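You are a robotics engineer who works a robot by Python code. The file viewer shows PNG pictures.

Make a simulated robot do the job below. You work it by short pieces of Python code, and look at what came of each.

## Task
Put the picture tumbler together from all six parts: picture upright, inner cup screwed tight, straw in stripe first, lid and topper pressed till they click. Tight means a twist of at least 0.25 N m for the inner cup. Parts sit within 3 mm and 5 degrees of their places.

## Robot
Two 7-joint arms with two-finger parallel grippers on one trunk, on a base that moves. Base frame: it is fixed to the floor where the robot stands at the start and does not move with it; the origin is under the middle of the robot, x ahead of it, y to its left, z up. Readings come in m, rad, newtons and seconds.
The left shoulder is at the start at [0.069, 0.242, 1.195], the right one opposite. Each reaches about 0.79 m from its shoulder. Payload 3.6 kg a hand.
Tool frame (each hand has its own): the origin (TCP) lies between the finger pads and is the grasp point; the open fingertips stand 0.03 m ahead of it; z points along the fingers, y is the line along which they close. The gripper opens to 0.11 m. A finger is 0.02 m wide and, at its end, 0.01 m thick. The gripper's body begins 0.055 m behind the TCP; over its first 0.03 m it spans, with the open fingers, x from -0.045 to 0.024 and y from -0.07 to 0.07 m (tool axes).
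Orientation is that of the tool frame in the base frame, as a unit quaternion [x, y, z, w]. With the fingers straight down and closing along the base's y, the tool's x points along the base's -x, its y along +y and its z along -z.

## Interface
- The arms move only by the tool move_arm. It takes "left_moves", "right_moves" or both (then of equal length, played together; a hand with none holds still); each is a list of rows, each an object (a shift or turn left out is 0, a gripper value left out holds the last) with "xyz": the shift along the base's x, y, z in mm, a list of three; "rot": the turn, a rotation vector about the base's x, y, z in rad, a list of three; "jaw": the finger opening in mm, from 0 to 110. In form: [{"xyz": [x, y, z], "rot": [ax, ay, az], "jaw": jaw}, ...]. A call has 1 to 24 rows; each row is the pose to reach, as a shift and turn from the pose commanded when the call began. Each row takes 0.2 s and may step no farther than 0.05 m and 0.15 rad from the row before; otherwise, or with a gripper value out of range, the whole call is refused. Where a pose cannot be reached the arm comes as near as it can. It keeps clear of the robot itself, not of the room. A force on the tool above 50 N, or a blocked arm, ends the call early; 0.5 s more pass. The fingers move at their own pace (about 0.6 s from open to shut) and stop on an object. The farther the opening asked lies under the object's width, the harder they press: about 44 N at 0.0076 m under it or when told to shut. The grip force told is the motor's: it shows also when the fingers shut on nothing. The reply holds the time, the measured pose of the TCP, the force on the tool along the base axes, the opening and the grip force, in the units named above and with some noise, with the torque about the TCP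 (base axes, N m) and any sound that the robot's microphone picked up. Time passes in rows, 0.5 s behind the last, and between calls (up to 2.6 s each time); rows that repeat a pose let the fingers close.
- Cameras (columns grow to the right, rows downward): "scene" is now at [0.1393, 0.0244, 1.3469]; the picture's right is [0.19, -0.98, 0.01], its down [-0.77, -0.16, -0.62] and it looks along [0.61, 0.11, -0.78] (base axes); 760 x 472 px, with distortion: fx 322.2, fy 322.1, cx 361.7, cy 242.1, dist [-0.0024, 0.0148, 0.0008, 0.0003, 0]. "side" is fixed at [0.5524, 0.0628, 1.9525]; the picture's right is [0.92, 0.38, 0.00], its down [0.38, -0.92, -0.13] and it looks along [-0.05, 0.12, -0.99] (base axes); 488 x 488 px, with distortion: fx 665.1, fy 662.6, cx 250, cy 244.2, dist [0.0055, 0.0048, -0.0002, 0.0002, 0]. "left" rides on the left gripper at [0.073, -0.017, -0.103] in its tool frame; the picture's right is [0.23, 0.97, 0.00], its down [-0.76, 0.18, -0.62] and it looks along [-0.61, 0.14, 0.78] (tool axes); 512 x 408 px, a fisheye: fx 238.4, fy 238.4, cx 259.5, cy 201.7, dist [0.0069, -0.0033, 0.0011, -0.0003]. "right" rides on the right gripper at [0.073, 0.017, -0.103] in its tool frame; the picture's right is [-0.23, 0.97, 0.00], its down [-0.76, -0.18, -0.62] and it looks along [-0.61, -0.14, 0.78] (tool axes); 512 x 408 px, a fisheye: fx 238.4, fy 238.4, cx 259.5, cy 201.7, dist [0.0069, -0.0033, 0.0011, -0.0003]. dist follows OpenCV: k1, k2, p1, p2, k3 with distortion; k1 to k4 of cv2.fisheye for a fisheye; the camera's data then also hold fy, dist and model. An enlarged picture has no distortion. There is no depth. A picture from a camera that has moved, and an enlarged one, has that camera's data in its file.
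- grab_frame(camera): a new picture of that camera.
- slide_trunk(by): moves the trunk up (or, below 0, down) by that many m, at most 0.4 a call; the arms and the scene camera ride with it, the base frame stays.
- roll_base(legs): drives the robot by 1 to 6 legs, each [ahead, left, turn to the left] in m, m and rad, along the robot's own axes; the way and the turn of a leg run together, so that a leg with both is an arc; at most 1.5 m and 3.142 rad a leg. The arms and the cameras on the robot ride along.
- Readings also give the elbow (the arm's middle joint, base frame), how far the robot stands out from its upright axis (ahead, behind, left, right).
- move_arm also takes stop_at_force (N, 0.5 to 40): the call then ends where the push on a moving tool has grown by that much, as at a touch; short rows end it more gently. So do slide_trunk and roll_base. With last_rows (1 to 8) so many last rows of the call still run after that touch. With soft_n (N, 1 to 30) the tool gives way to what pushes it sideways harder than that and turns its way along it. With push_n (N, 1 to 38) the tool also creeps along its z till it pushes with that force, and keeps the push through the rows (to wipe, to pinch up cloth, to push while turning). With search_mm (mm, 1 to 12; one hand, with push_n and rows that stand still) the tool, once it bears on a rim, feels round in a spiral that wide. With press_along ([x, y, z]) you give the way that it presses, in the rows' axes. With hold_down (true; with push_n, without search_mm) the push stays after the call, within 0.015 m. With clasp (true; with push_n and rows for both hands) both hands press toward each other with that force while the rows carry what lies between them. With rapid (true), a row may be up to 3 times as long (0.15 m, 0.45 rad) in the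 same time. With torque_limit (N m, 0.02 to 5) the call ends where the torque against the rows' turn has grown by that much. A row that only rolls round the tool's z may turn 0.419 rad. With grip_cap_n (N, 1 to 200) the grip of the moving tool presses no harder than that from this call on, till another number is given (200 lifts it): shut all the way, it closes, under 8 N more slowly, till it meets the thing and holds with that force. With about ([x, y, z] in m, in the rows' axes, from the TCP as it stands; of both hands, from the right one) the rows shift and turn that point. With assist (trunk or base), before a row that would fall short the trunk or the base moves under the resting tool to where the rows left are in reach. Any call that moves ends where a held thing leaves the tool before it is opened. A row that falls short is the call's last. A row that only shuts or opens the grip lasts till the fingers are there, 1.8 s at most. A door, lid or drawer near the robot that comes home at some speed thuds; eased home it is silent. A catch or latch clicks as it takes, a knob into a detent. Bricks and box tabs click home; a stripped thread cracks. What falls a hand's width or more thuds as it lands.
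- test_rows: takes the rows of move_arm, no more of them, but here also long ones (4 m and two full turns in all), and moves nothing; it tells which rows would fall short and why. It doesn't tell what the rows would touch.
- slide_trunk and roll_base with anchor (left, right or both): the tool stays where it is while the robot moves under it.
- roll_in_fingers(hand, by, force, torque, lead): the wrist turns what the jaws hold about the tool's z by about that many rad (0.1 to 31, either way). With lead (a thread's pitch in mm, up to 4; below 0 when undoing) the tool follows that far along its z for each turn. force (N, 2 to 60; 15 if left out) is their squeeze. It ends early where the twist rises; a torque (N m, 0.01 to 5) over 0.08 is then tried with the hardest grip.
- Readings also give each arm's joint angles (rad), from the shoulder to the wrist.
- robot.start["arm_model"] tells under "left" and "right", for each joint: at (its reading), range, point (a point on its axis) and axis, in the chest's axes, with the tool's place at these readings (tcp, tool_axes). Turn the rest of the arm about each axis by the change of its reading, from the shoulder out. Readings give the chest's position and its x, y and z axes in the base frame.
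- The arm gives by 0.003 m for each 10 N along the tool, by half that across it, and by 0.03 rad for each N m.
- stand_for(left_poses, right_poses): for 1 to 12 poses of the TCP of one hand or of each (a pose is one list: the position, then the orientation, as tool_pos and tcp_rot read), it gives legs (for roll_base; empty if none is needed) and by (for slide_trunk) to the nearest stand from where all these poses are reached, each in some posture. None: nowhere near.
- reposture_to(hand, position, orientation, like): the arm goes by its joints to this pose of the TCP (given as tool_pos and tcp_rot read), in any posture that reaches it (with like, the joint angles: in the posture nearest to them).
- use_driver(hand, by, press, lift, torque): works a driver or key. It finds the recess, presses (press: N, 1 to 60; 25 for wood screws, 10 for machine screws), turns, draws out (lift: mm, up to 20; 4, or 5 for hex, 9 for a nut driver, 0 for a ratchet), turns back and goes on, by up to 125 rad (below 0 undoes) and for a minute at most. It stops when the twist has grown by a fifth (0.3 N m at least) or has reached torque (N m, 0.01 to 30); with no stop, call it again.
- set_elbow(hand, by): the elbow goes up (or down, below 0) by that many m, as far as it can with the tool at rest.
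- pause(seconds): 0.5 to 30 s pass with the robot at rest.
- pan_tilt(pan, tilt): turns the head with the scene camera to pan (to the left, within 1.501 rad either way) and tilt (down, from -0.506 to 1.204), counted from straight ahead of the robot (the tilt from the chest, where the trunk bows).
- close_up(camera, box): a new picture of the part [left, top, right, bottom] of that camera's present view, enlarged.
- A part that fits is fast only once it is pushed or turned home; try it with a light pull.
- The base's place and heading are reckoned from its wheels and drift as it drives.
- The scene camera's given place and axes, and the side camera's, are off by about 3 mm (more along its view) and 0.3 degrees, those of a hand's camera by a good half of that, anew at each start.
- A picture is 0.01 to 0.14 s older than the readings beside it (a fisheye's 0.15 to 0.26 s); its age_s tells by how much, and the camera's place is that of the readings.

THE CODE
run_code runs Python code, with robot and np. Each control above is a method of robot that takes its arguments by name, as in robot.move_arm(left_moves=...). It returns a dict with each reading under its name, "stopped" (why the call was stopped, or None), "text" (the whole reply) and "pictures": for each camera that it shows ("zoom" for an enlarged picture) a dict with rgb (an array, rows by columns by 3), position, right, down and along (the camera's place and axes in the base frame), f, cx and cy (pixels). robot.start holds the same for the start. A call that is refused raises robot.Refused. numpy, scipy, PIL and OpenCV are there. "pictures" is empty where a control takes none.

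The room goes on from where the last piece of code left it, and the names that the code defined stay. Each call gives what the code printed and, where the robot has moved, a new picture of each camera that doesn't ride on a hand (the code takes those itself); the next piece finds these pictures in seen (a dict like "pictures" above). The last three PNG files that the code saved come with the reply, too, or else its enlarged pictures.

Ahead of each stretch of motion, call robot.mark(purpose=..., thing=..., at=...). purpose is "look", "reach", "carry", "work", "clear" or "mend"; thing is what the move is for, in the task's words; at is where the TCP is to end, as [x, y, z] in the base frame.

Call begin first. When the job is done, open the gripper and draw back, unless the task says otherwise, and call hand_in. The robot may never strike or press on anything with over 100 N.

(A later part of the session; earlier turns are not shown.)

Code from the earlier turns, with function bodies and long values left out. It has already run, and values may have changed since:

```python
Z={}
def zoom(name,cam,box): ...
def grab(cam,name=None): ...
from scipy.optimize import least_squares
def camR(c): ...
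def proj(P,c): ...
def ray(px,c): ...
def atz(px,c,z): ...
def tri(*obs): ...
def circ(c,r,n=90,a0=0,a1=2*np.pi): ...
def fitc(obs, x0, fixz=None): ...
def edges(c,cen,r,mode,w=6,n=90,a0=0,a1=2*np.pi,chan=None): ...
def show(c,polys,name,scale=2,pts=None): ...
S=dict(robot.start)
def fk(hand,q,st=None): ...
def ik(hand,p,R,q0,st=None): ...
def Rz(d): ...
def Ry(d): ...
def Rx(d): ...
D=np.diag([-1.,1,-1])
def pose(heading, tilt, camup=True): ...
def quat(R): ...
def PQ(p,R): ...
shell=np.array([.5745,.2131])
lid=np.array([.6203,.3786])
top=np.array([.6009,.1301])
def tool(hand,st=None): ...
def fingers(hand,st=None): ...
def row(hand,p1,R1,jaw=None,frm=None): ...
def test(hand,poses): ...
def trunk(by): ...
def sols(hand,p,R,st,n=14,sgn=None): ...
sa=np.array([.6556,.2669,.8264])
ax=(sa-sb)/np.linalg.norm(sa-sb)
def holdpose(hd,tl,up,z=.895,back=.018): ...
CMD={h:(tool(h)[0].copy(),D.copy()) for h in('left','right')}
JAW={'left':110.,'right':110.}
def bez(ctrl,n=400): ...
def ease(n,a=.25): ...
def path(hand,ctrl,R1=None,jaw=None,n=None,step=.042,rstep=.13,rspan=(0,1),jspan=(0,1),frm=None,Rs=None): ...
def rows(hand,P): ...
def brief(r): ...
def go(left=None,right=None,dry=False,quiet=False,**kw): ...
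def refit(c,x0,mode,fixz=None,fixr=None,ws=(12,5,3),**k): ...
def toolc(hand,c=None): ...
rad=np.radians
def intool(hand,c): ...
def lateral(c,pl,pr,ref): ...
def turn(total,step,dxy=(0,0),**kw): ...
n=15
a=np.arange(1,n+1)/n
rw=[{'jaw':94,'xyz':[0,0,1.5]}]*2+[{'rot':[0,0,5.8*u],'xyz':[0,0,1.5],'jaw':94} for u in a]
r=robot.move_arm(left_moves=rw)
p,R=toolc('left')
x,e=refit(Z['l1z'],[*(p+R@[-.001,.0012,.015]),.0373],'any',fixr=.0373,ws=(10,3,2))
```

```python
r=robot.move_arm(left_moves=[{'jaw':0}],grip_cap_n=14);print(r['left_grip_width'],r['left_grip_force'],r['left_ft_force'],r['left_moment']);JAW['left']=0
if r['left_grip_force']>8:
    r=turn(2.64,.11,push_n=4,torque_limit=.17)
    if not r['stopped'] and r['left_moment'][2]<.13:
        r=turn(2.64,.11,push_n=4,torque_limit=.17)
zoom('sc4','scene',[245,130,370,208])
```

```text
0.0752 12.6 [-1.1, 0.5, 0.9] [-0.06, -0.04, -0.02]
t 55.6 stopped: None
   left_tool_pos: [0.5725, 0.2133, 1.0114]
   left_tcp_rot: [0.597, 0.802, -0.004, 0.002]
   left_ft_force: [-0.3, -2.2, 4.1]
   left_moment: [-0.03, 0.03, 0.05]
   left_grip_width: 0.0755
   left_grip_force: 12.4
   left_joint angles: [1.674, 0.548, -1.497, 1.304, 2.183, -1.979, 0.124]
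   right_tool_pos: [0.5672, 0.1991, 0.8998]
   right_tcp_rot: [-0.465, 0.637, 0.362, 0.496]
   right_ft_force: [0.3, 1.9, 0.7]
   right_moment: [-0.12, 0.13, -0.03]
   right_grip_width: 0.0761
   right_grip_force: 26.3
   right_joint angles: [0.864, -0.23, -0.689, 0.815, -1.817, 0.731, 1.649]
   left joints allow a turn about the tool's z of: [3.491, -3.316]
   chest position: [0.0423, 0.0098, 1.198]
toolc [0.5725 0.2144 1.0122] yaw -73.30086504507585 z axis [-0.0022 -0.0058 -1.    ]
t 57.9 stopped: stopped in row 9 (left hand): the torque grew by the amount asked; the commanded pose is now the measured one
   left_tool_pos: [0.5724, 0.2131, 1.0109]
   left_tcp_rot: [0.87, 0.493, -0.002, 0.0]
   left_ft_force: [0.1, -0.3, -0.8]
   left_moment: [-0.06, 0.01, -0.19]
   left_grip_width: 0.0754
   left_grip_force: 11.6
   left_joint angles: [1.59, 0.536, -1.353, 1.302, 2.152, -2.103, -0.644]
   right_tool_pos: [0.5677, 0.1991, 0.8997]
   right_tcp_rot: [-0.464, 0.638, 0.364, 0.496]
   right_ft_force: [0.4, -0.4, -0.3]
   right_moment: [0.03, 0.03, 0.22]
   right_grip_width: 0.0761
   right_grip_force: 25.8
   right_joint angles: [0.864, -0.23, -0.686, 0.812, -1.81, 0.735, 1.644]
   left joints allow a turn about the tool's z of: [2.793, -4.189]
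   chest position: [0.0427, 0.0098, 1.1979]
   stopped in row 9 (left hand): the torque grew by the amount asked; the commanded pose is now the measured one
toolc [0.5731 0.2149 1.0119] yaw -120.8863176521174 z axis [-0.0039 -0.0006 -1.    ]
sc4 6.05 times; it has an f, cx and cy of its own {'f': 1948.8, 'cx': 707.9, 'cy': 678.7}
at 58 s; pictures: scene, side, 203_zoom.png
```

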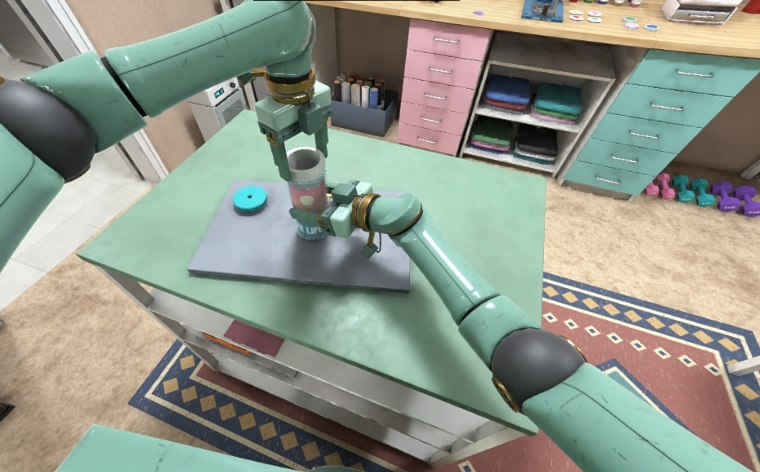

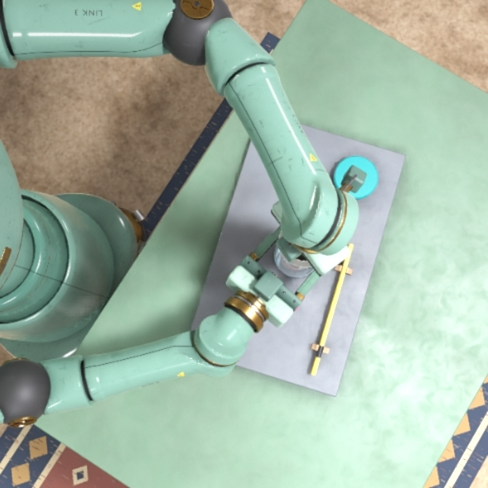

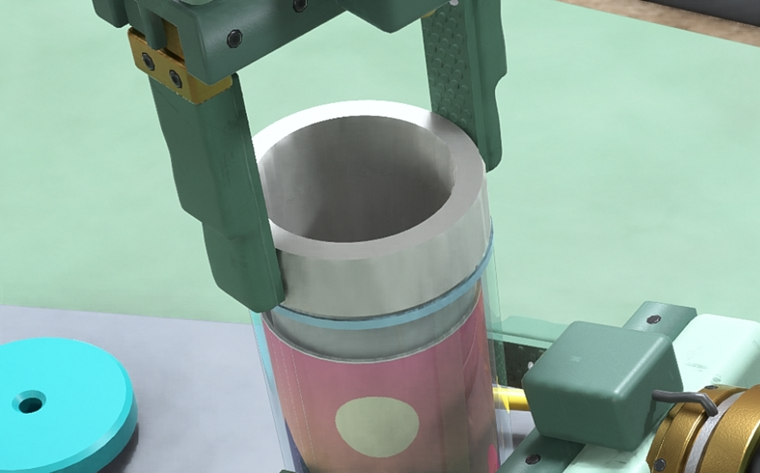

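```python
r=turn(.24,.024,torque_limit=.62,grip_cap_n=25)
zoom('sc4','scene',[245,130,370,208])
```

```text
t 61.0 stopped: None
   left_tool_pos: [0.5728, 0.2129, 1.01]
   left_tcp_rot: [0.919, 0.395, 0.0, 0.001]
   left_ft_force: [3.0, -1.4, -0.7]
   left_moment: [-0.13, -0.1, 0.47]
   left_grip_width: 0.0748
   left_grip_force: 24.9
   left_joint angles: [1.566, 0.532, -1.314, 1.307, 2.136, -2.135, -0.846]
   right_tool_pos: [0.5681, 0.1983, 0.9]
   right_tcp_rot: [-0.457, 0.641, 0.358, 0.502]
   right_ft_force: [-1.4, 0.4, 2.6]
   right_moment: [0.04, -0.1, -0.37]
   right_grip_width: 0.0761
   right_grip_force: 26.2
   right_joint angles: [0.853, -0.23, -0.688, 0.829, -1.826, 0.71, 1.669]
   left joints allow a turn about the tool's z of: [2.443, -4.363]
   chest position: [0.0427, 0.0095, 1.198]
toolc [0.5731 0.2139 1.0111] yaw -133.5054288761894 z axis [ 0.0029  0.0028 -1.    ]
sc4 6.05 times; it has an f, cx and cy of its own {'f': 1948.8, 'cx': 707.9, 'cy': 678.7}
at 61 s; pictures: scene, side, 207_zoom.png
```

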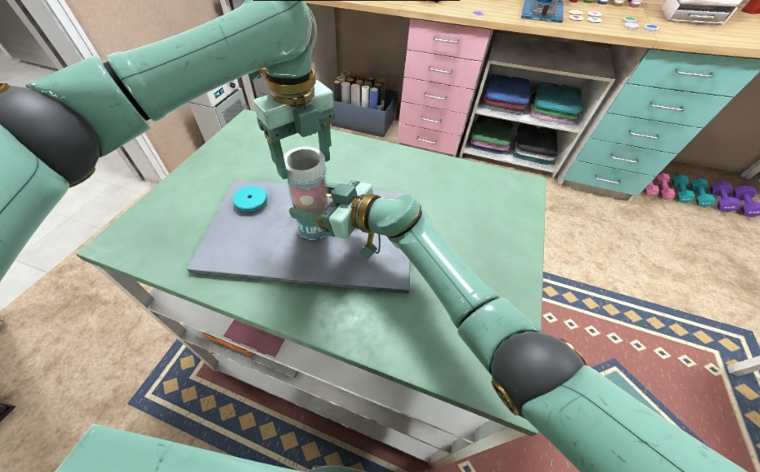

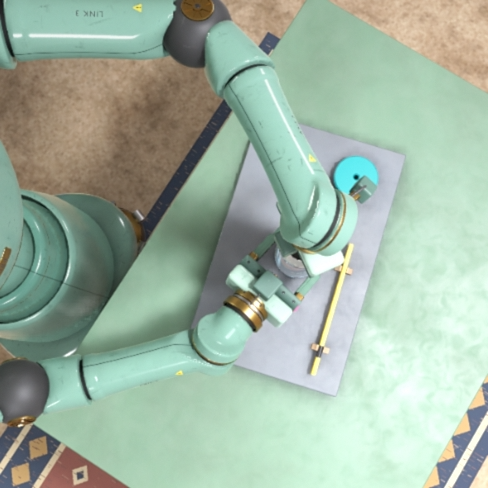

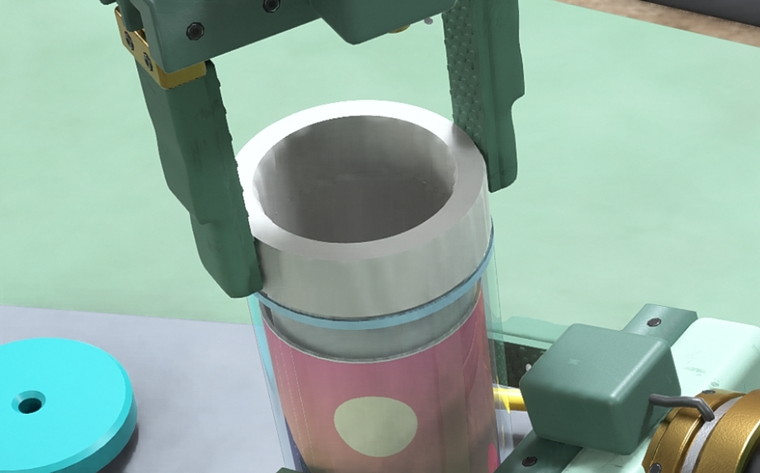

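```python
print(S['right_elbow'],S['left_elbow'])
st=trunk(-.09)
print('now');sols('right',*tool('right'),S,sgn=1)
print('low');sols('right',*tool('right'),st,sgn=1)
g=sa-ax*.02
for nm,p,R in[('straw',g,pose(-84.8,43,False)),('ins0',[*shell,1.23],pose(0,47,True)),('ins30',[*shell,1.23],pose(30,47,True)),('end30',[*shell,1.04],pose(30,47,True)),('press',[*shell,1.0],Rz(-150)@D)]:
    print(nm);sols('left',np.array(p)-R[:,2]*.025,R,st,sgn=-1)
```

```text
[0.2824, -0.1509, 0.9823] [0.3506, 0.3742, 1.1588]
now
    [ 1.47 -0.16 -2.2   0.87  1.14  0.47  0.31] margin 0.25 elbow [ 0.36 -0.17  1.1 ]
    [ 1.34 -0.09 -1.9   0.87  0.64  0.32  0.6 ] margin 0.31 elbow [ 0.35 -0.18  1.07]
    [ 1.21 -0.07 -1.6   0.87 -0.2   0.27  1.17] margin 0.33 elbow [ 0.34 -0.19  1.04]
    [ 1.07 -0.08 -1.3   0.87 -0.99  0.36  1.63] margin 0.32 elbow [ 0.32 -0.19  1.02]
    [ 0.95 -0.14 -1.    0.87 -1.5   0.51  1.76] margin 0.26 elbow [ 0.3  -0.17  0.99]
    [ 0.84 -0.23 -0.7   0.87 -1.87  0.69  1.72] margin 0.17 elbow [ 0.28 -0.15  0.98]
    [ 0.76 -0.35 -0.4   0.87 -2.19  0.87  1.61] margin 0.05 elbow [ 0.26 -0.12  0.98]
low
    [ 1.89 -0.05 -2.2   1.34  1.87  0.41 -0.25] margin 0.35 elbow [ 0.42 -0.2   1.1 ]
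    [ 1.69  0.05 -1.9   1.34  2.08  0.16 -0.64] margin 0.45 elbow [ 0.41 -0.23  1.05]
    [ 1.48  0.09 -1.6   1.34 -2.27  0.13 -2.83] margin 0.17 elbow [ 0.4  -0.24  0.99]
    [ 1.27  0.06 -1.3   1.34 -2.06  0.36  2.85] margin 0.15 elbow [ 0.37 -0.23  0.94]
    [ 1.08 -0.03 -1.    1.34 -2.19  0.61  2.54] margin 0.38 elbow [ 0.34 -0.21  0.9 ]
    [ 0.9  -0.18 -0.7   1.34 -2.39  0.87  2.26] margin 0.22 elbow [ 0.3  -0.17  0.87]
    [ 0.76 -0.39 -0.4   1.34 -2.65  1.12  1.96] margin 0.01 elbow [ 0.26 -0.11  0.87]
straw
    [ 1.86  0.6  -2.2   0.83 -3.05 -1.32 -1.36] margin -0.19 elbow [0.38 0.4  1.09]
    [ 1.75  0.65 -1.9   0.83  2.98 -1.38 -1.23] margin -0.11 elbow [0.37 0.41 1.07]
    [ 1.63  0.66 -1.6   0.83  2.75 -1.46 -1.12] margin 0.11 elbow [0.36 0.41 1.05]
    [ 1.51  0.65 -1.3   0.83  2.55 -1.56 -1.01] margin 0.31 elbow [0.36 0.41 1.03]
    [ 1.4   0.61 -1.    0.83  2.36 -1.69 -0.92] margin 0.50 elbow [0.36 0.4  1.  ]
    [ 1.3   0.54 -0.7   0.83  2.18 -1.84 -0.83] margin 0.68 elbow [0.35 0.39 0.98]
    [ 1.24  0.45 -0.4   0.83  2.01 -2.02 -0.75] margin 0.80 elbow [0.36 0.37 0.96]
ins0
    [ 3.02  0.68 -2.2   1.81  2.15 -1.33 -1.77] margin -0.05 elbow [0.22 0.42 1.33]
    [ 2.8   0.76 -1.9   1.81  2.09 -1.58 -1.65] margin 0.16 elbow [0.25 0.44 1.3 ]
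    [ 2.58  0.79 -1.6   1.81  2.07 -1.81 -1.55] margin 0.39 elbow [0.28 0.44 1.26]
    [ 2.35  0.77 -1.3   1.81  2.07 -2.06 -1.45] margin 0.62 elbow [0.31 0.44 1.23]
    [ 2.13  0.7  -1.    1.81  2.11 -2.36 -1.31] margin 0.50 elbow [0.34 0.42 1.19]
    [ 1.94  0.56 -0.7   1.81  2.33 -2.88 -0.99] margin -0.01 elbow [0.38 0.39 1.15]
ins30
    [ 2.97  0.42 -2.2   1.68  2.26 -1.72 -1.13] margin -0.01 elbow [0.24 0.35 1.36]
    [ 2.76  0.52 -1.9   1.68  2.23 -2.04 -0.96] margin 0.20 elbow [0.28 0.37 1.32]
    [ 2.54  0.55 -1.6   1.68  2.26 -2.37 -0.77] margin 0.42 elbow [0.32 0.38 1.28]
    [ 2.32  0.53 -1.3   1.68  2.45 -2.85 -0.45] margin 0.02 elbow [0.35 0.38 1.24]
end30
    [ 2.62  0.52 -2.2   2.06  1.8  -1.67 -0.66] margin 0.35 elbow [0.32 0.38 1.29]
    [ 2.37  0.63 -1.9   2.06  1.83 -2.   -0.58] margin 0.46 elbow [0.34 0.4  1.23]
    [ 2.11  0.67 -1.6   2.06  1.89 -2.32 -0.5 ] margin 0.46 elbow [0.36 0.41 1.17]
    [ 1.85  0.64 -1.3   2.06  2.02 -2.71 -0.33] margin 0.16 elbow [0.37 0.41 1.11]
press
    [ 2.46  0.54 -2.2   1.47  2.63 -1.66 -1.41] margin 0.23 elbow [0.34 0.38 1.25]
    [ 2.28  0.61 -1.9   1.47  2.54 -1.88 -1.22] margin 0.33 elbow [0.35 0.4  1.21]
    [ 2.09  0.64 -1.6   1.47  2.49 -2.12 -1.05] margin 0.37 elbow [0.36 0.41 1.17]
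    [ 1.9   0.62 -1.3   1.47  2.51 -2.4  -0.85] margin 0.36 elbow [0.37 0.4  1.13]
    [ 1.71  0.56 -1.    1.47  2.69 -2.86 -0.48] margin 0.00 elbow [0.38 0.39 1.08]
at 61 s; pictures: none, as the robot has not moved
```

```python
RL=Rz(-115)@D
p0,R0=CMD['left']
JAW['left']=96
P=[(p0,R0,96)]+path('left',[p0+[0,0,.08],[*lid,1.10],[*lid,1.0],[*lid,.88]],RL,rspan=(.15,.9))
print([a[0].round(3).tolist() for a in P])
if go(left=P+[(np.r_[lid,.853],RL,None)],dry=True):
    robot.mark(purpose='reach',thing='lid',at=[*lid,.853])
    r=go(left=P)
    zoom('l1z','left',[170,70,350,230]);p,R=toolc('left');print(p,R[:,2])
    x,e=refit(Z['l1z'],[*lid,.833,.036],'down',fixr=.036,ws=(14,5,2),chan=[0,1,0]);print(x,'in tool',(x[:3]-p)@R,e)
    zoom('sd1','side',[260,207,341,288]);zoom('sc1','scene',[190,130,370,245])
```

```text
[[0.573, 0.213, 1.01], [0.573, 0.214, 1.02], [0.576, 0.225, 1.042], [0.585, 0.255, 1.061], [0.595, 0.292, 1.065], [0.606, 0.327, 1.053], [0.613, 0.354, 1.026], [0.618, 0.369, 0.99], [0.62, 0.376, 0.952], [0.62, 0.378, 0.915], [0.62, 0.379, 0.89], [0.62, 0.379, 0.88]]
13 rows: every row is in reach
t 64.1 stopped: None
   left_tool_pos: [0.6194, 0.3757, 0.8822]
   left_tcp_rot: [0.849, 0.529, -0.003, -0.002]
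   left_ft_force: [-0.5, -0.1, 0.1]
   left_moment: [-0.01, 0.02, 0.02]
   left_grip_width: 0.0955
   left_grip_force: 0.0
   left_joint angles: [1.368, 0.52, -1.194, 0.677, 1.777, -1.78, -1.354]
   right_tool_pos: [0.5679, 0.1981, 0.9]
   right_tcp_rot: [-0.461, 0.638, 0.362, 0.498]
   right_ft_force: [-1.0, -0.6, -0.2]
   right_moment: [0.07, 0.01, 0.0]
   right_grip_width: 0.0761
   right_grip_force: 25.9
   right_joint angles: [0.86, -0.23, -0.686, 0.819, -1.815, 0.726, 1.651]
   left joints allow a turn about the tool's z of: [1.571, -4.363]
   chest position: [0.0427, 0.0098, 1.198]
l1z 2.42 times; it has an f, cx and cy of its own {'f': 575.8, 'cx': 254.3, 'cy': 407.4}
[0.6203 0.3777 0.8831] [-0.0057  0.0023 -1.    ]
[0.6188 0.38   0.8409 0.036 ] in tool [ 0.0014 -0.0021  0.0422] 0.076
sd1 6.00 times; it has an f, cx and cy of its own {'f': 3991.0, 'cx': -59.3, 'cy': 224.0}
sc1 4.10 times; it has an f, cx and cy of its own {'f': 1322.2, 'cx': 715.1, 'cy': 460.4}
at 64 s; pictures: scene, side, 211_zoom.png, 213_zoom.png, 214_zoom.png
```

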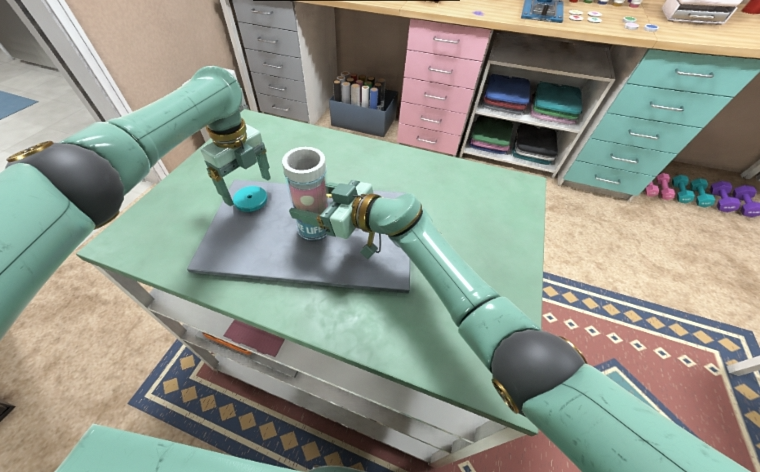

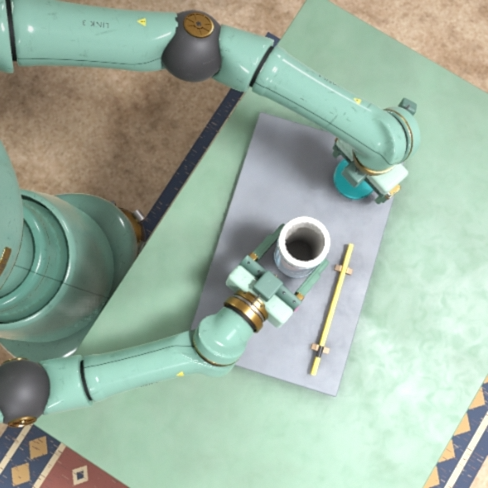

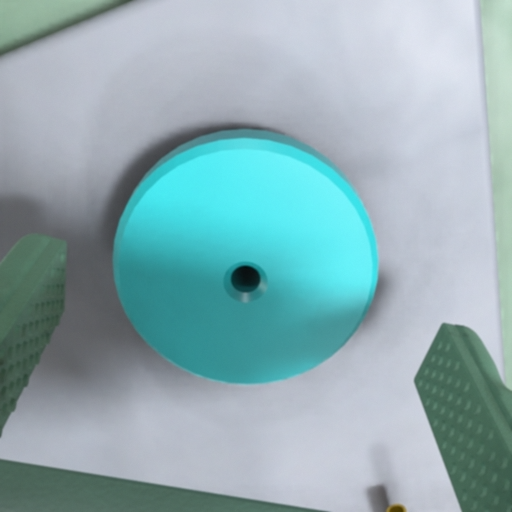

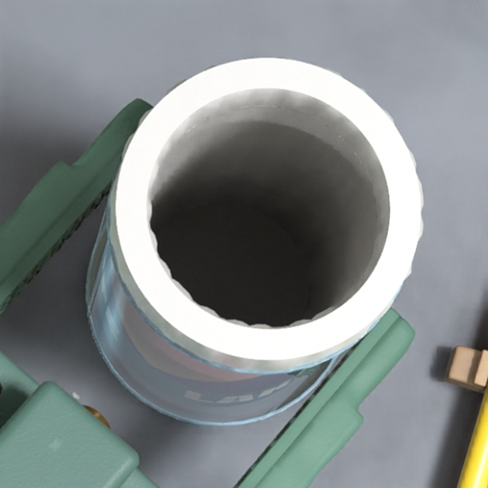

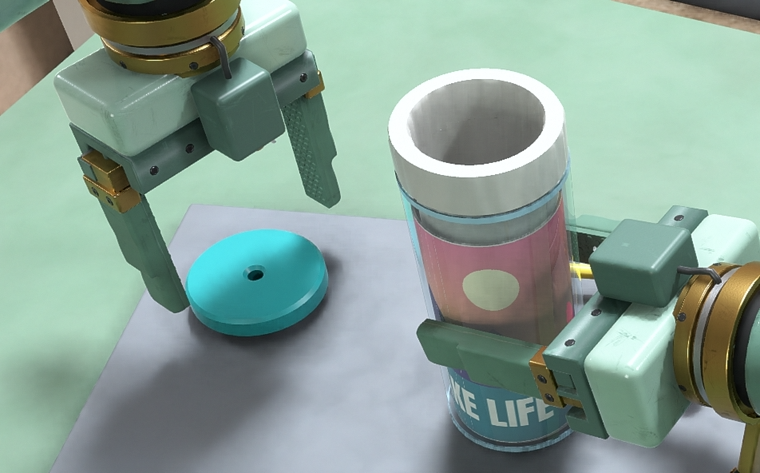

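```python
x,e=refit(Z['l1z'],[.617,.377,.833,.038],'any',fixr=.038,ws=(8,4,2),chan=[1,0,0]);print(x,'in tool',(x[:3]-p)@R,e)
ct=intool('left',Z['l1z'])
for z in(.046,.048,.05):print(atz([(245,282)],ct,z))
print('hole tri',tri(((245,282),Z['l1z']),((255.5,272.5),Z['sc1'])))
o=[(edges(Z['sd1'],[.5747,.2138,.990],.0373,'down',w=6),Z['sd1']),(edges(Z['sc1'],[.575,.2127,.990],.0373,'down',w=4),Z['sc1'])]
x,e=fitc(o,[.5747,.2135,.99,.0373]);print('cup top',x,e,[fitc([a],x,fixz=x[2]) for a in o])
show(Z['sc1'],[fingers('left'),circ([.6204,.3783,.8297],.036)],'a')
```

```text
[0.6176 0.3756 0.8311 0.038 ] in tool [-0.0031 -0.0011  0.052 ] 0.112
[[-0.0013 -0.0016  0.046 ]]
[[-0.0022 -0.0015  0.048 ]]
[[-0.0032 -0.0013  0.05  ]]
hole tri (array([0.6174, 0.3753, 0.8327]), array([0., 0.]))
cup top [0.5762 0.2136 0.9911 0.0373] 0.5534377493676822 [(array([0.5759, 0.2143, 0.9911, 0.0371]), np.float64(0.12883475116261356)), (array([0.5765, 0.2129, 0.9911, 0.0373]), np.float64(0.2218929024563223))]
at 64 s; pictures: a.png
```

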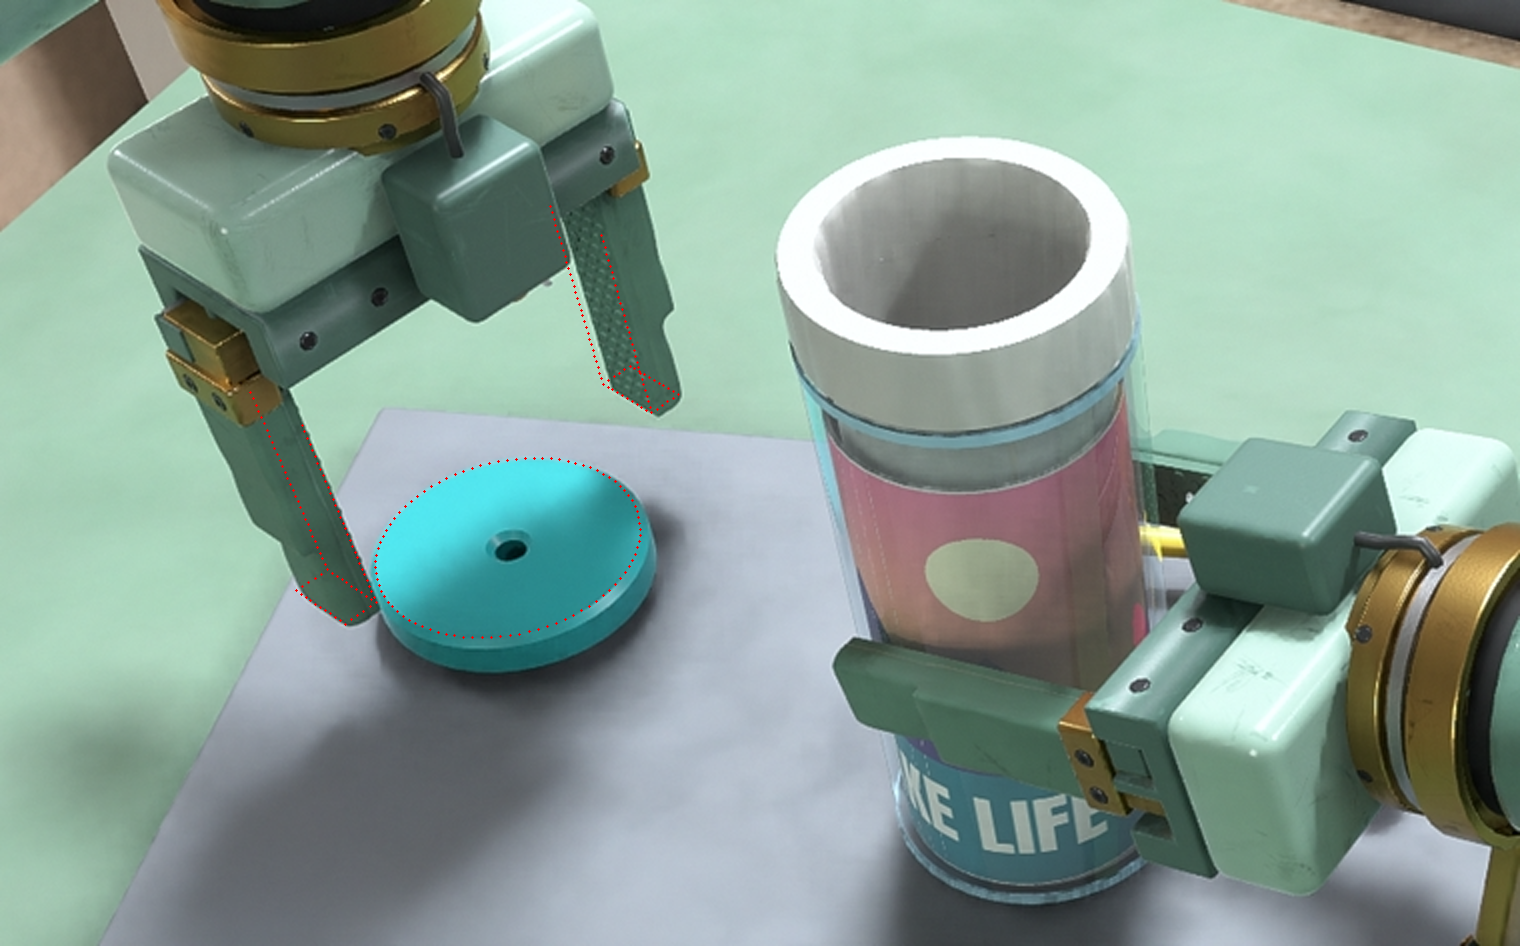

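```python
p1=CMD['left'][0]+R@[-.0014,-.0024,.0295]
P=path('left',[p1+[0,0,.018],p1],n=5,jaw=90)
r=go(left=P,quiet=True)
def lidtool():
    zoom('l1z','left',[170,70,350,230]);p,R=toolc('left')
    x,e=refit(Z['l1z'],[*(p+R@[-.0018,.0012,.0225]),.038],'any',fixr=.038,ws=(12,4,2),chan=[1,0,0]);t=(x[:3]-p)@R;print(p,x,'in tool',t,e);return t
t=lidtool();d=t-[-.0018,.0012,.0225]
if np.abs(d).max()<.003:
    r=go(left=[(CMD['left'][0]+RL@d,RL,0)]*5,grip_cap_n=25);t=lidtool();zoom('sc1','scene',[190,150,315,228])
```

```text
l1z 2.42 times; it has an f, cx and cy of its own {'f': 575.8, 'cx': 254.3, 'cy': 407.4}
[0.6162 0.3814 0.8517] [0.6168 0.3783 0.8324 0.038 ] in tool [-0.0025  0.002   0.0193] 0.096
at 66 s; pictures: scene, side, 217_zoom.png
```

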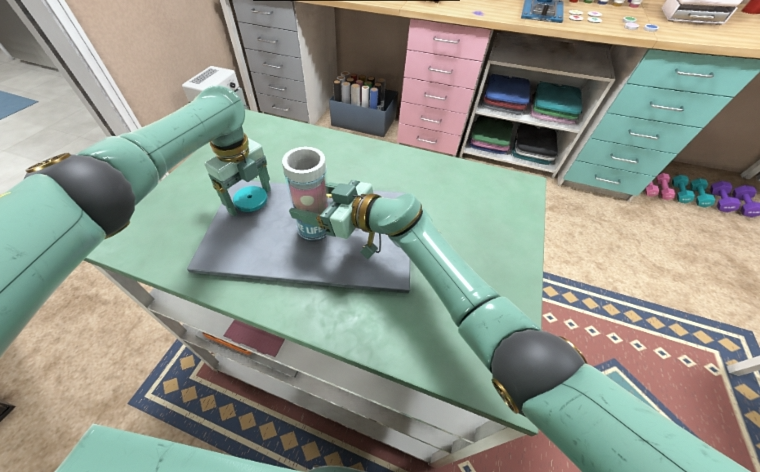

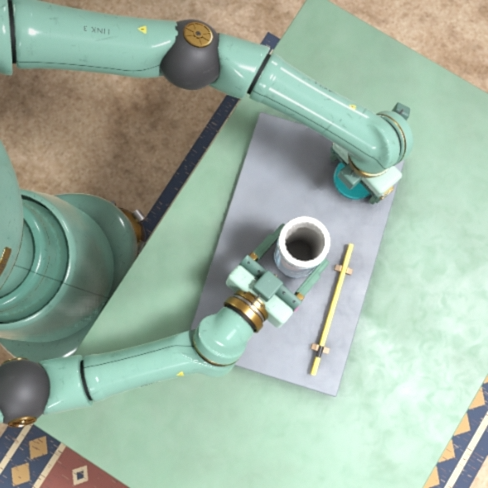

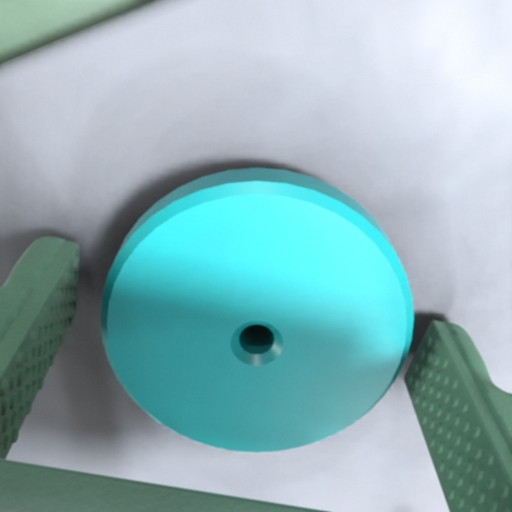

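```python
r=go(left=[(CMD['left'][0]+RL@[-.0005,.0006,-.002],RL,0)]*5,grip_cap_n=25);t=lidtool();zoom('sc1','scene',[190,150,315,228])
if r['left_grip_force']>15 and .072<r['left_grip_width']<.078:
    p0=CMD['left'][0].copy();pl0=toolc('left')[0];p1=p0+[.5762-.6203,.2136-.3786,.9911-.812+.010]
    P=path('left',[p0+[0,0,.14],p0+[-.005,-.02,.23],p1+[0,0,.04],p1],step=.038)
    print([(round(float(np.linalg.norm(a[0][:2]-p1[:2]))-.077,3),round(float(a[0][2]-p0[2])-.179,3)) for a in P])
    if go(left=P,dry=True):
        robot.mark(purpose='carry',thing='lid',at=[.574,.213,1.025])
        r=go(left=P);print(toolc('left'))
        zoom('sc2','scene',[245,120,370,198]);zoom('sd2','side',[260,207,341,288])
```

```text
t 67.4 stopped: None
   left_tool_pos: [0.6176, 0.378, 0.8523]
   left_tcp_rot: [0.847, 0.532, -0.002, 0.001]
   left_ft_force: [-0.8, 0.2, 0.8]
   left_mean force: [0.0, -0.22, 0.65]
   left_moment: [0.04, -0.01, 0.01]
   left_grip_width: 0.0748
   left_grip_force: 25.8
   left_joint angles: [1.328, 0.494, -1.185, 0.613, 1.733, -1.7, -1.421]
   right_tool_pos: [0.5679, 0.1982, 0.9]
   right_tcp_rot: [-0.461, 0.638, 0.362, 0.498]
   right_ft_force: [-0.5, -1.8, 0.8]
   right_mean force: [-0.02, -0.58, -0.02]
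   right_moment: [0.04, 0.01, -0.04]
   right_grip_width: 0.0761
   right_grip_force: 25.9
   right_joint angles: [0.86, -0.23, -0.686, 0.819, -1.815, 0.726, 1.651]
   left joints allow a turn about the tool's z of: [1.571, -4.363]
   chest position: [0.0427, 0.0097, 1.198]
l1z 2.42 times; it has an f, cx and cy of its own {'f': 575.8, 'cx': 254.3, 'cy': 407.4}
[0.6175 0.3796 0.8521] [0.6173 0.3756 0.8315 0.038 ] in tool [-0.0036  0.0016  0.0207] 0.109
sc1 6.05 times; it has an f, cx and cy of its own {'f': 1948.8, 'cx': 1040.4, 'cy': 557.8}
[(0.094, -0.17), (0.093, -0.15), (0.092, -0.118), (0.087, -0.083), (0.077, -0.05), (0.061, -0.018), (0.038, 0.007), (0.008, 0.025), (-0.026, 0.032), (-0.058, 0.029), (-0.074, 0.018), (-0.077, 0.01)]
12 rows: every row is in reach
t 70.3 stopped: None
   left_tool_pos: [0.573, 0.2134, 1.0406]
   left_tcp_rot: [0.847, 0.532, -0.002, 0.001]
   left_ft_force: [0.7, -0.3, 0.7]
   left_moment: [0.0, 0.02, -0.02]
   left_grip_width: 0.0748
   left_grip_force: 26.1
   left_joint angles: [1.644, 0.532, -1.344, 1.292, 2.229, -2.176, -0.513]
   right_tool_pos: [0.568, 0.1984, 0.9]
   right_tcp_rot: [-0.461, 0.638, 0.362, 0.498]
   right_ft_force: [-1.1, 0.8, 0.3]
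   right_moment: [0.05, 0.01, 0.0]
   right_grip_width: 0.0761
   right_grip_force: 26.1
   right_joint angles: [0.86, -0.232, -0.686, 0.817, -1.813, 0.726, 1.649]
   left joints allow a turn about the tool's z of: [2.793, -4.014]
   chest position: [0.0427, 0.0098, 1.198]
(array([0.5738, 0.2161, 1.041 ]), array([[ 0.4352,  0.9004, -0.0021],
       [ 0.9003, -0.4352, -0.0027],
       [-0.0033, -0.0007, -1.    ]]))
sc2 6.05 times; it has an f, cx and cy of its own {'f': 1948.8, 'cx': 707.9, 'cy': 739.4}
sd2 6.00 times; it has an f, cx and cy of its own {'f': 3991.0, 'cx': -59.3, 'cy': 224.0}
at 70 s; pictures: scene, side, 223_zoom.png, 228_zoom.png, 229_zoom.png
```

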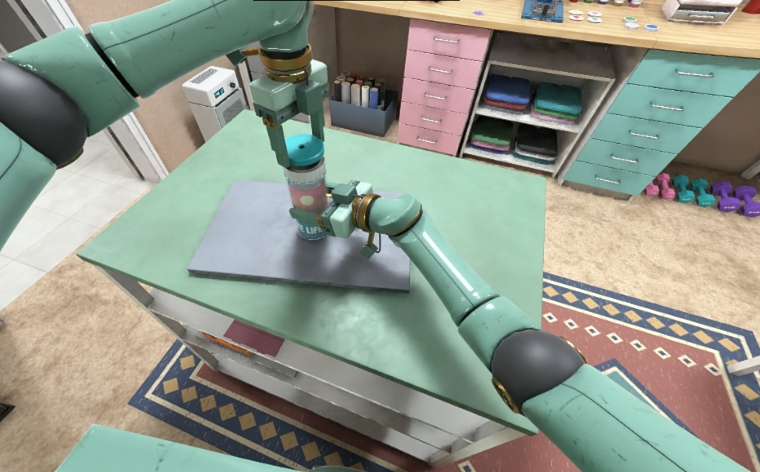

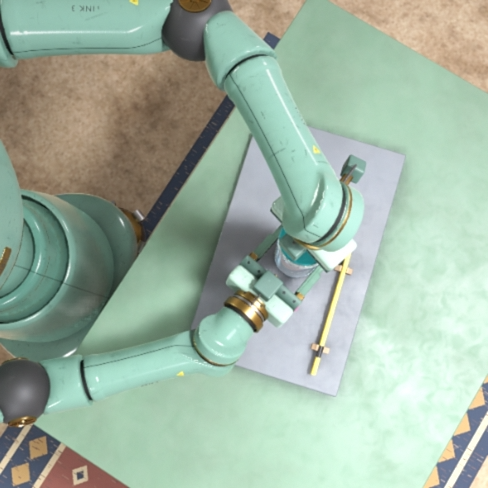

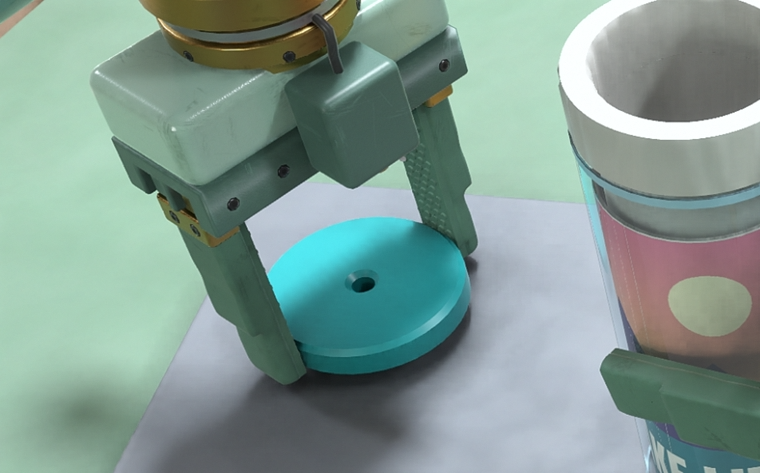

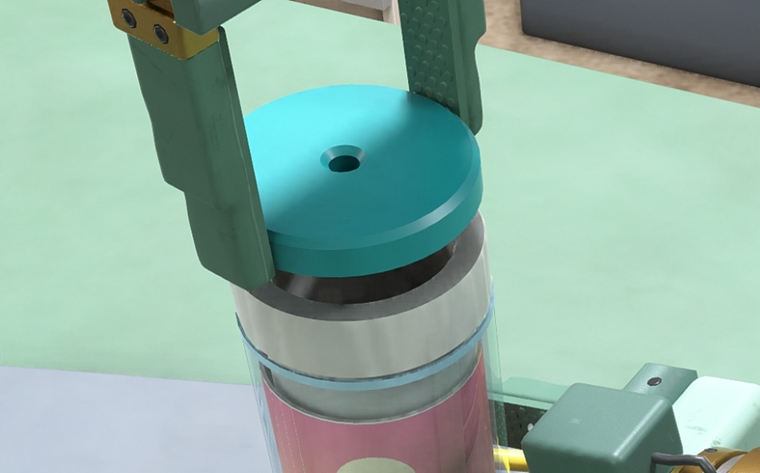

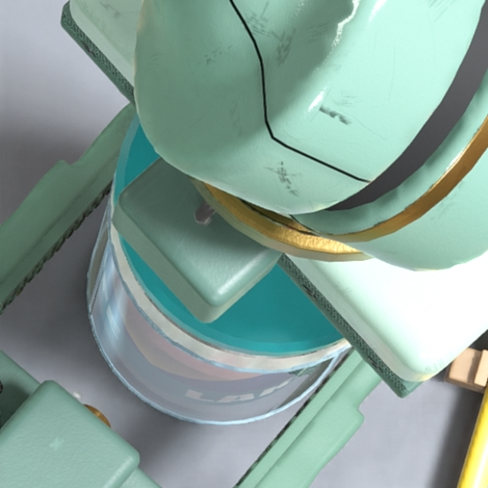

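```python
zl=.8297+(1.041-.8521);print(zl)
print('hole sc',atz([(342,158.5)],Z['sc2'],zl))
print('sd top',refit(Z['sd2'],[.5759,.2143,zl,.036],'up',fixz=zl,fixr=.036,ws=(6,3),a0=rad(272),a1=rad(312),chan=[0,1,0]))
print('sd bot',refit(Z['sd2'],[.5759,.2143,zl-.010,.038],'up',fixz=zl-.010,fixr=.038,ws=(6,3),a0=rad(170),a1=rad(312),chan=[1,-.5,0]))
zoom('l2z','left',[170,50,350,230]);p,R=toolc('left')
print(refit(Z['l2z'],[*(p+R@[-.0036,.0016,.0207]),.038],'any',fixr=.038,ws=(4,2),chan=[1,0,0],a0=rad(160),a1=rad(340)))
```

```text
1.0186
hole sc [[0.5763 0.213  1.0186]]
sd top (array([0.5754, 0.2143, 1.0186, 0.036 ]), 0.026)
sd bot (array([0.5755, 0.2141, 1.0086, 0.038 ]), 0.155)
l2z 2.32 times; it has an f, cx and cy of its own {'f': 552.0, 'cx': 254.2, 'cy': 437.2}
(array([0.5736, 0.2127, 1.021 , 0.038 ]), 0.039)
at 70 s; pictures: 231_zoom.png
```

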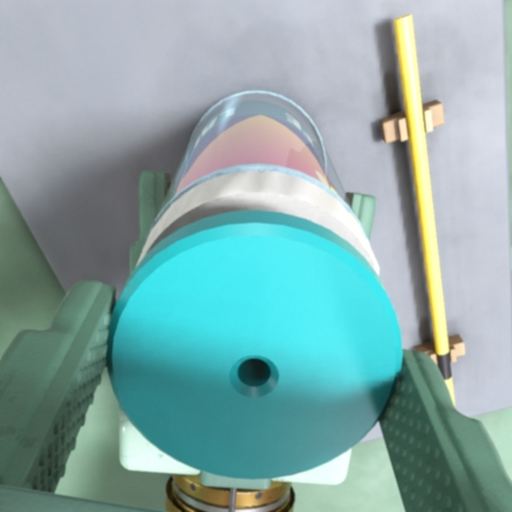

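```python
p0=CMD['left'][0].copy()
P=[(p0+[.0004,0,-d/1000],RL,None) for d in [3,6,8,9.5,11,12,13,14,15,16,17,18,19]]
r=go(left=P,stop_at_force=2.5);print(toolc('left')[0])
zoom('sc2','scene',[245,120,370,198]);zoom('sd2','side',[260,207,341,288])
```

```text
t 73.2 stopped: stopped in row 12 (left hand): the force on the tool changed by as much as was asked; the commanded pose now lies on the row's line, as far along as the tool got
   left_tool_pos: [0.5725, 0.2126, 1.0253]
   left_tcp_rot: [0.847, 0.532, -0.001, 0.001]
   left_ft_force: [0.9, 1.2, -0.8]
   left_moment: [0.05, -0.04, 0.03]
   left_grip_width: 0.0748
   left_grip_force: 25.6
   left_joint angles: [1.613, 0.532, -1.34, 1.299, 2.185, -2.149, -0.529]
   right_tool_pos: [0.5679, 0.1982, 0.9]
   right_tcp_rot: [-0.461, 0.638, 0.363, 0.499]
   right_ft_force: [-1.4, -0.7, -0.8]
   right_moment: [0.08, -0.03, -0.02]
   right_grip_width: 0.0761
   right_grip_force: 25.7
   right_joint angles: [0.859, -0.23, -0.686, 0.819, -1.813, 0.726, 1.648]
   left joints allow a turn about the tool's z of: [2.793, -4.014]
   chest position: [0.0428, 0.0099, 1.198]
   stopped in row 12 (left hand): the force on the tool changed by as much as was asked; the commanded pose now lies on the row's line, as far along as the tool got
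[0.5734 0.2154 1.0269]
sc2 6.05 times; it has an f, cx and cy of its own {'f': 1948.8, 'cx': 707.9, 'cy': 739.4}
sd2 6.00 times; it has an f, cx and cy of its own {'f': 3991.0, 'cx': -59.3, 'cy': 224.0}
at 73 s; pictures: scene, side, 235_zoom.png, 236_zoom.png
```

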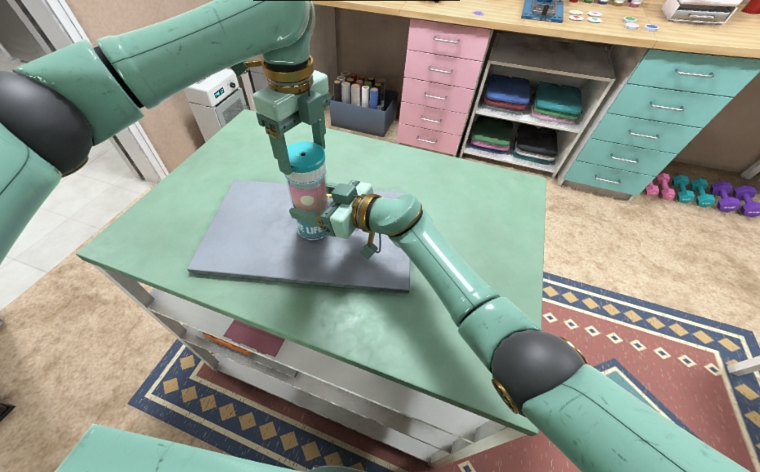

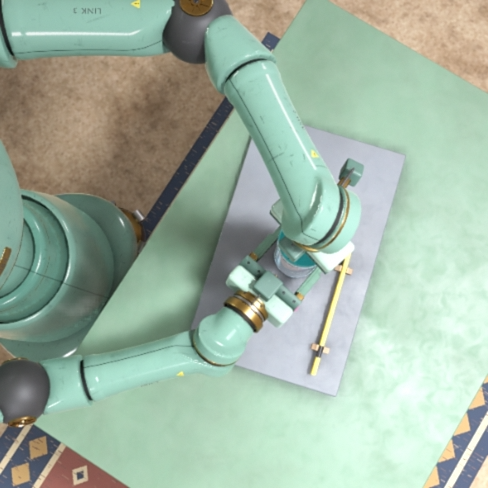

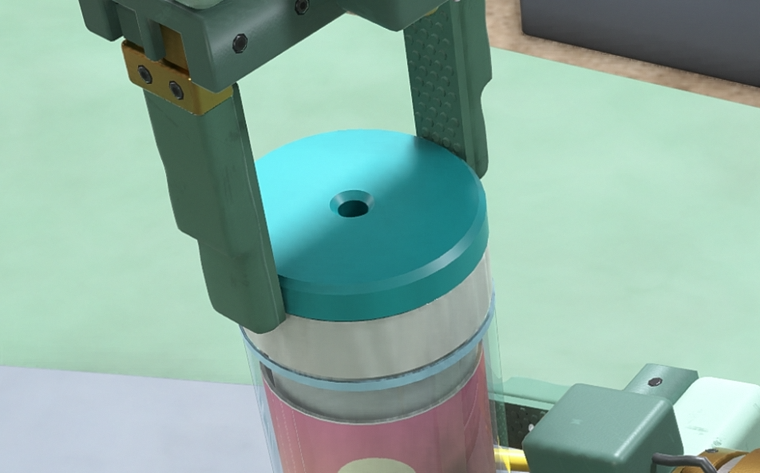

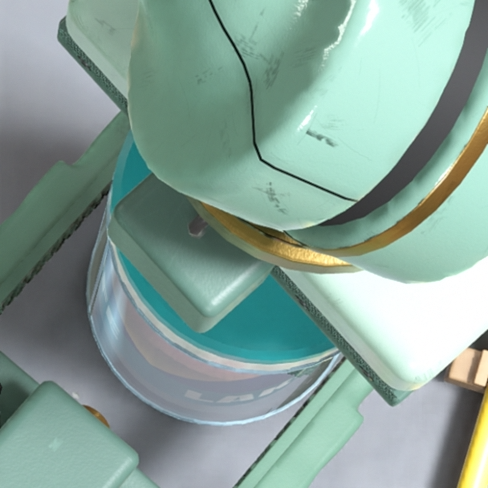

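```python
def box(x,y,z,n=6):
    return np.array(np.meshgrid(np.linspace(*x,n),np.linspace(*y,n),np.linspace(*z,n))).reshape(3,-1).T
def handpts(hand,w):
    w=w/2000;s=-1 if hand=='left' else 1
    return {'fing':np.r_[box((-.01,.01),(w,w+.015),(-.055,.01)),box((-.01,.01),(-w,-w-.015),(-.055,.01)),box((-.01,.01),(w,w+.01),(.01,.03)),box((-.01,.01),(-w,-w-.01),(.01,.03))],
     'body':np.r_[box((-.024,.024),(-.058,.058),(-.105,-.055),10),box((-.048,-.024),(-.018,.018),(-.10,-.055)),box((-.04,.04),(-.04,.04),(-.23,-.105))],
     'cam':box((.06,.1),(s*.017-.018,s*.017+.018),(-.13,-.092))}
TB=np.array([.5755,.2135])
def clear(hand,P,ztop=1.006):
    w=JAW[hand];out=[]
    for p,R,j in P:
        w=j if j is not None else w;o=[]
        for k,q in handpts(hand,max(w,8)).items():
            Q=q@R.T+p;dr=np.linalg.norm(Q[:,:2]-TB,axis=1)-.0385;dz=Q[:,2]-ztop
            d=np.where((dr>0)&(dz>0),np.hypot(dr,dz),np.maximum(dr,dz));o.append('%s tumb %.0f mat %.0f'%(k,d.min()*1000,(Q[:,2].min()-.8155)*1000))
        print(np.array(p).round(3),*o,sep=' | ')
RS=pose(-84.8,43,False);gs=sa-ax*.022+[-.002,0,.0035];ps=gs-RS[:,2]*.027
RT=pose(70,50,False);gt=np.r_[top,.8315]+[-.002,.001,0];pt=gt-RT[:,2]*.022
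JAW['left']=24;JAW['right']=40
clear('left',[(ps,RS,24)]);clear('right',[(pt,RT,40)])
st=trunk(-.09)
print('topper');sols('right',pt,RT,st,sgn=1);print('place');sols('right',np.r_[TB,1.09]-RT[:,2]*.022,RT,st,sgn=1)
JAW['left']=94;JAW['right']=104
p0,R0=CMD['left'];wl=ps+[-.025,.025,.045+.09]
PL=[(p0,R0,94)]+path('left',[p0+[0,0,.07],[.60,.30,1.10],wl+[0,0,.03],wl],RS,jaw=24,rspan=(.2,1),jspan=(.25,.8),n=14)
q0,Q0=CMD['right'];wr=pt+[-.012,-.035,.04+.09]
PR=[(q0,Q0,104)]+path('right',[q0-Q0[:,2]*.11,wr+[-.03,-.01,-.03],wr],RT,jaw=40,rspan=(.35,1),jspan=(.6,1),n=14)
clear('left',PL+[(wl-[0,0,.09],RS,24)]);print();clear('right',PR+[(wr-[0,0,.09],RT,40)])
go(left=PL,right=PR,dry=True)
```

```text
[0.654 0.263 0.85 ] | fing tumb 24 mat 5 | body tumb 29 mat 58 | cam tumb 118 mat 33
[0.593 0.115 0.846] | fing tumb 22 mat 3 | body tumb 64 mat 47 | cam tumb 157 mat 13
topper
    [ 1.93  0.06 -2.2   1.33 -0.96  0.16  2.69] margin 0.31 elbow [ 0.42 -0.24  1.12]
    [ 1.75  0.15 -1.9   1.33 -1.6   0.4   2.96] margin 0.05 elbow [ 0.42 -0.26  1.07]
    [ 1.56  0.19 -1.6   1.33 -1.9   0.65  2.87] margin 0.13 elbow [ 0.41 -0.27  1.02]
    [ 1.36  0.17 -1.3   1.33 -2.15  0.89  2.71] margin 0.29 elbow [ 0.39 -0.26  0.97]
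    [ 1.17  0.08 -1.    1.33 -2.41  1.12  2.52] margin 0.45 elbow [ 0.36 -0.24  0.92]
    [ 1.01 -0.06 -0.7   1.33 -2.69  1.36  2.28] margin 0.17 elbow [ 0.33 -0.2   0.89]
    [ 0.88 -0.26 -0.4   1.33 -3.01  1.57  2.  ] margin -0.15 elbow [ 0.3  -0.15  0.88]
place
    [ 2.53 -0.17 -2.2   1.2  -0.36  0.54  2.49] margin 0.24 elbow [ 0.35 -0.17  1.28]
    [ 2.34 -0.07 -1.9   1.2  -1.04  0.68  2.84] margin 0.16 elbow [ 0.38 -0.19  1.24]
    [ 2.14 -0.03 -1.6   1.2  -1.53  0.9   2.94] margin 0.07 elbow [ 0.4 -0.2  1.2]
    [ 1.95 -0.06 -1.3   1.2  -1.93  1.16  2.89] margin 0.11 elbow [ 0.41 -0.2   1.14]
    [ 1.76 -0.14 -1.    1.2  -2.31  1.43  2.75] margin 0.25 elbow [ 0.41 -0.17  1.09]
    [ 1.59 -0.28 -0.7   1.2  -2.71  1.69  2.54] margin 0.12 elbow [ 0.4  -0.14  1.05]
    [ 1.47 -0.48 -0.4   1.2  -3.14  1.93  2.26] margin -0.28 elbow [ 0.37 -0.09  1.03]
[0.572 0.213 1.025] | fing tumb 6 mat 180 | body tumb 74 mat 265 | cam tumb 113 mat 302
[0.573 0.213 1.029] | fing tumb 6 mat 184 | body tumb 78 mat 268 | cam tumb 117 mat 305
[0.573 0.214 1.038] | fing tumb 6 mat 192 | body tumb 87 mat 277 | cam tumb 125 mat 314
[0.574 0.218 1.05 ] | fing tumb 15 mat 205 | body tumb 99 mat 290 | cam tumb 138 mat 327
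[0.578 0.227 1.064] | fing tumb 29 mat 218 | body tumb 112 mat 302 | cam tumb 153 mat 337
[0.584 0.24  1.072] | fing tumb 37 mat 224 | body tumb 119 mat 307 | cam tumb 162 mat 336
[0.591 0.255 1.073] | fing tumb 38 mat 224 | body tumb 122 mat 304 | cam tumb 167 mat 327
[0.6   0.268 1.067] | fing tumb 34 mat 218 | body tumb 118 mat 294 | cam tumb 167 mat 310
[0.607 0.277 1.055] | fing tumb 26 mat 206 | body tumb 111 mat 279 | cam tumb 164 mat 288
[0.614 0.284 1.041] | fing tumb 18 mat 193 | body tumb 101 mat 262 | cam tumb 158 mat 263
[0.62  0.287 1.026] | fing tumb 17 mat 179 | body tumb 90 mat 243 | cam tumb 152 mat 236
[0.625 0.289 1.01 ] | fing tumb 18 mat 164 | body tumb 79 mat 223 | cam tumb 146 mat 210
[0.628 0.289 0.997] | fing tumb 18 mat 152 | body tumb 69 mat 208 | cam tumb 142 mat 188
[0.629 0.288 0.988] | fing tumb 18 mat 144 | body tumb 64 mat 197 | cam tumb 140 mat 174
[0.629 0.288 0.985] | fing tumb 18 mat 140 | body tumb 62 mat 193 | cam tumb 140 mat 168
[0.629 0.288 0.895] | fing tumb 18 mat 50 | body tumb 45 mat 103 | cam tumb 140 mat 78

[0.566 0.199 0.901] | fing tumb 9 mat 69 | body tumb 20 mat 73 | cam tumb 82 mat 11
[0.565 0.196 0.902] | fing tumb 9 mat 70 | body tumb 24 mat 73 | cam tumb 86 mat 12
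[0.563 0.188 0.904] | fing tumb 9 mat 72 | body tumb 31 mat 75 | cam tumb 93 mat 14
[0.56  0.177 0.907] | fing tumb 10 mat 75 | body tumb 43 mat 78 | cam tumb 105 mat 17
[0.556 0.163 0.911] | fing tumb 15 mat 79 | body tumb 57 mat 82 | cam tumb 119 mat 21
[0.553 0.149 0.916] | fing tumb 24 mat 83 | body tumb 71 mat 87 | cam tumb 133 mat 25
[0.55  0.135 0.92 ] | fing tumb 34 mat 87 | body tumb 83 mat 96 | cam tumb 149 mat 35
[0.549 0.121 0.926] | fing tumb 42 mat 90 | body tumb 93 mat 106 | cam tumb 165 mat 48
[0.549 0.107 0.932] | fing tumb 50 mat 95 | body tumb 102 mat 116 | cam tumb 179 mat 62
[0.551 0.095 0.939] | fing tumb 56 mat 101 | body tumb 109 mat 128 | cam tumb 191 mat 77
[0.556 0.084 0.949] | fing tumb 60 mat 109 | body tumb 113 mat 141 | cam tumb 200 mat 95
[0.565 0.079 0.959] | fing tumb 61 mat 119 | body tumb 114 mat 155 | cam tumb 202 mat 114
[0.574 0.079 0.968] | fing tumb 60 mat 126 | body tumb 111 mat 167 | cam tumb 199 mat 129
[0.579 0.08  0.973] | fing tumb 58 mat 131 | body tumb 109 mat 174 | cam tumb 196 mat 138
[0.581 0.08  0.976] | fing tumb 58 mat 133 | body tumb 108 mat 177 | cam tumb 194 mat 143
[0.581 0.08  0.886] | fing tumb 58 mat 43 | body tumb 100 mat 87 | cam tumb 194 mat 53
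15 rows: every row is in reach
at 73 s; pictures: scene, side
```

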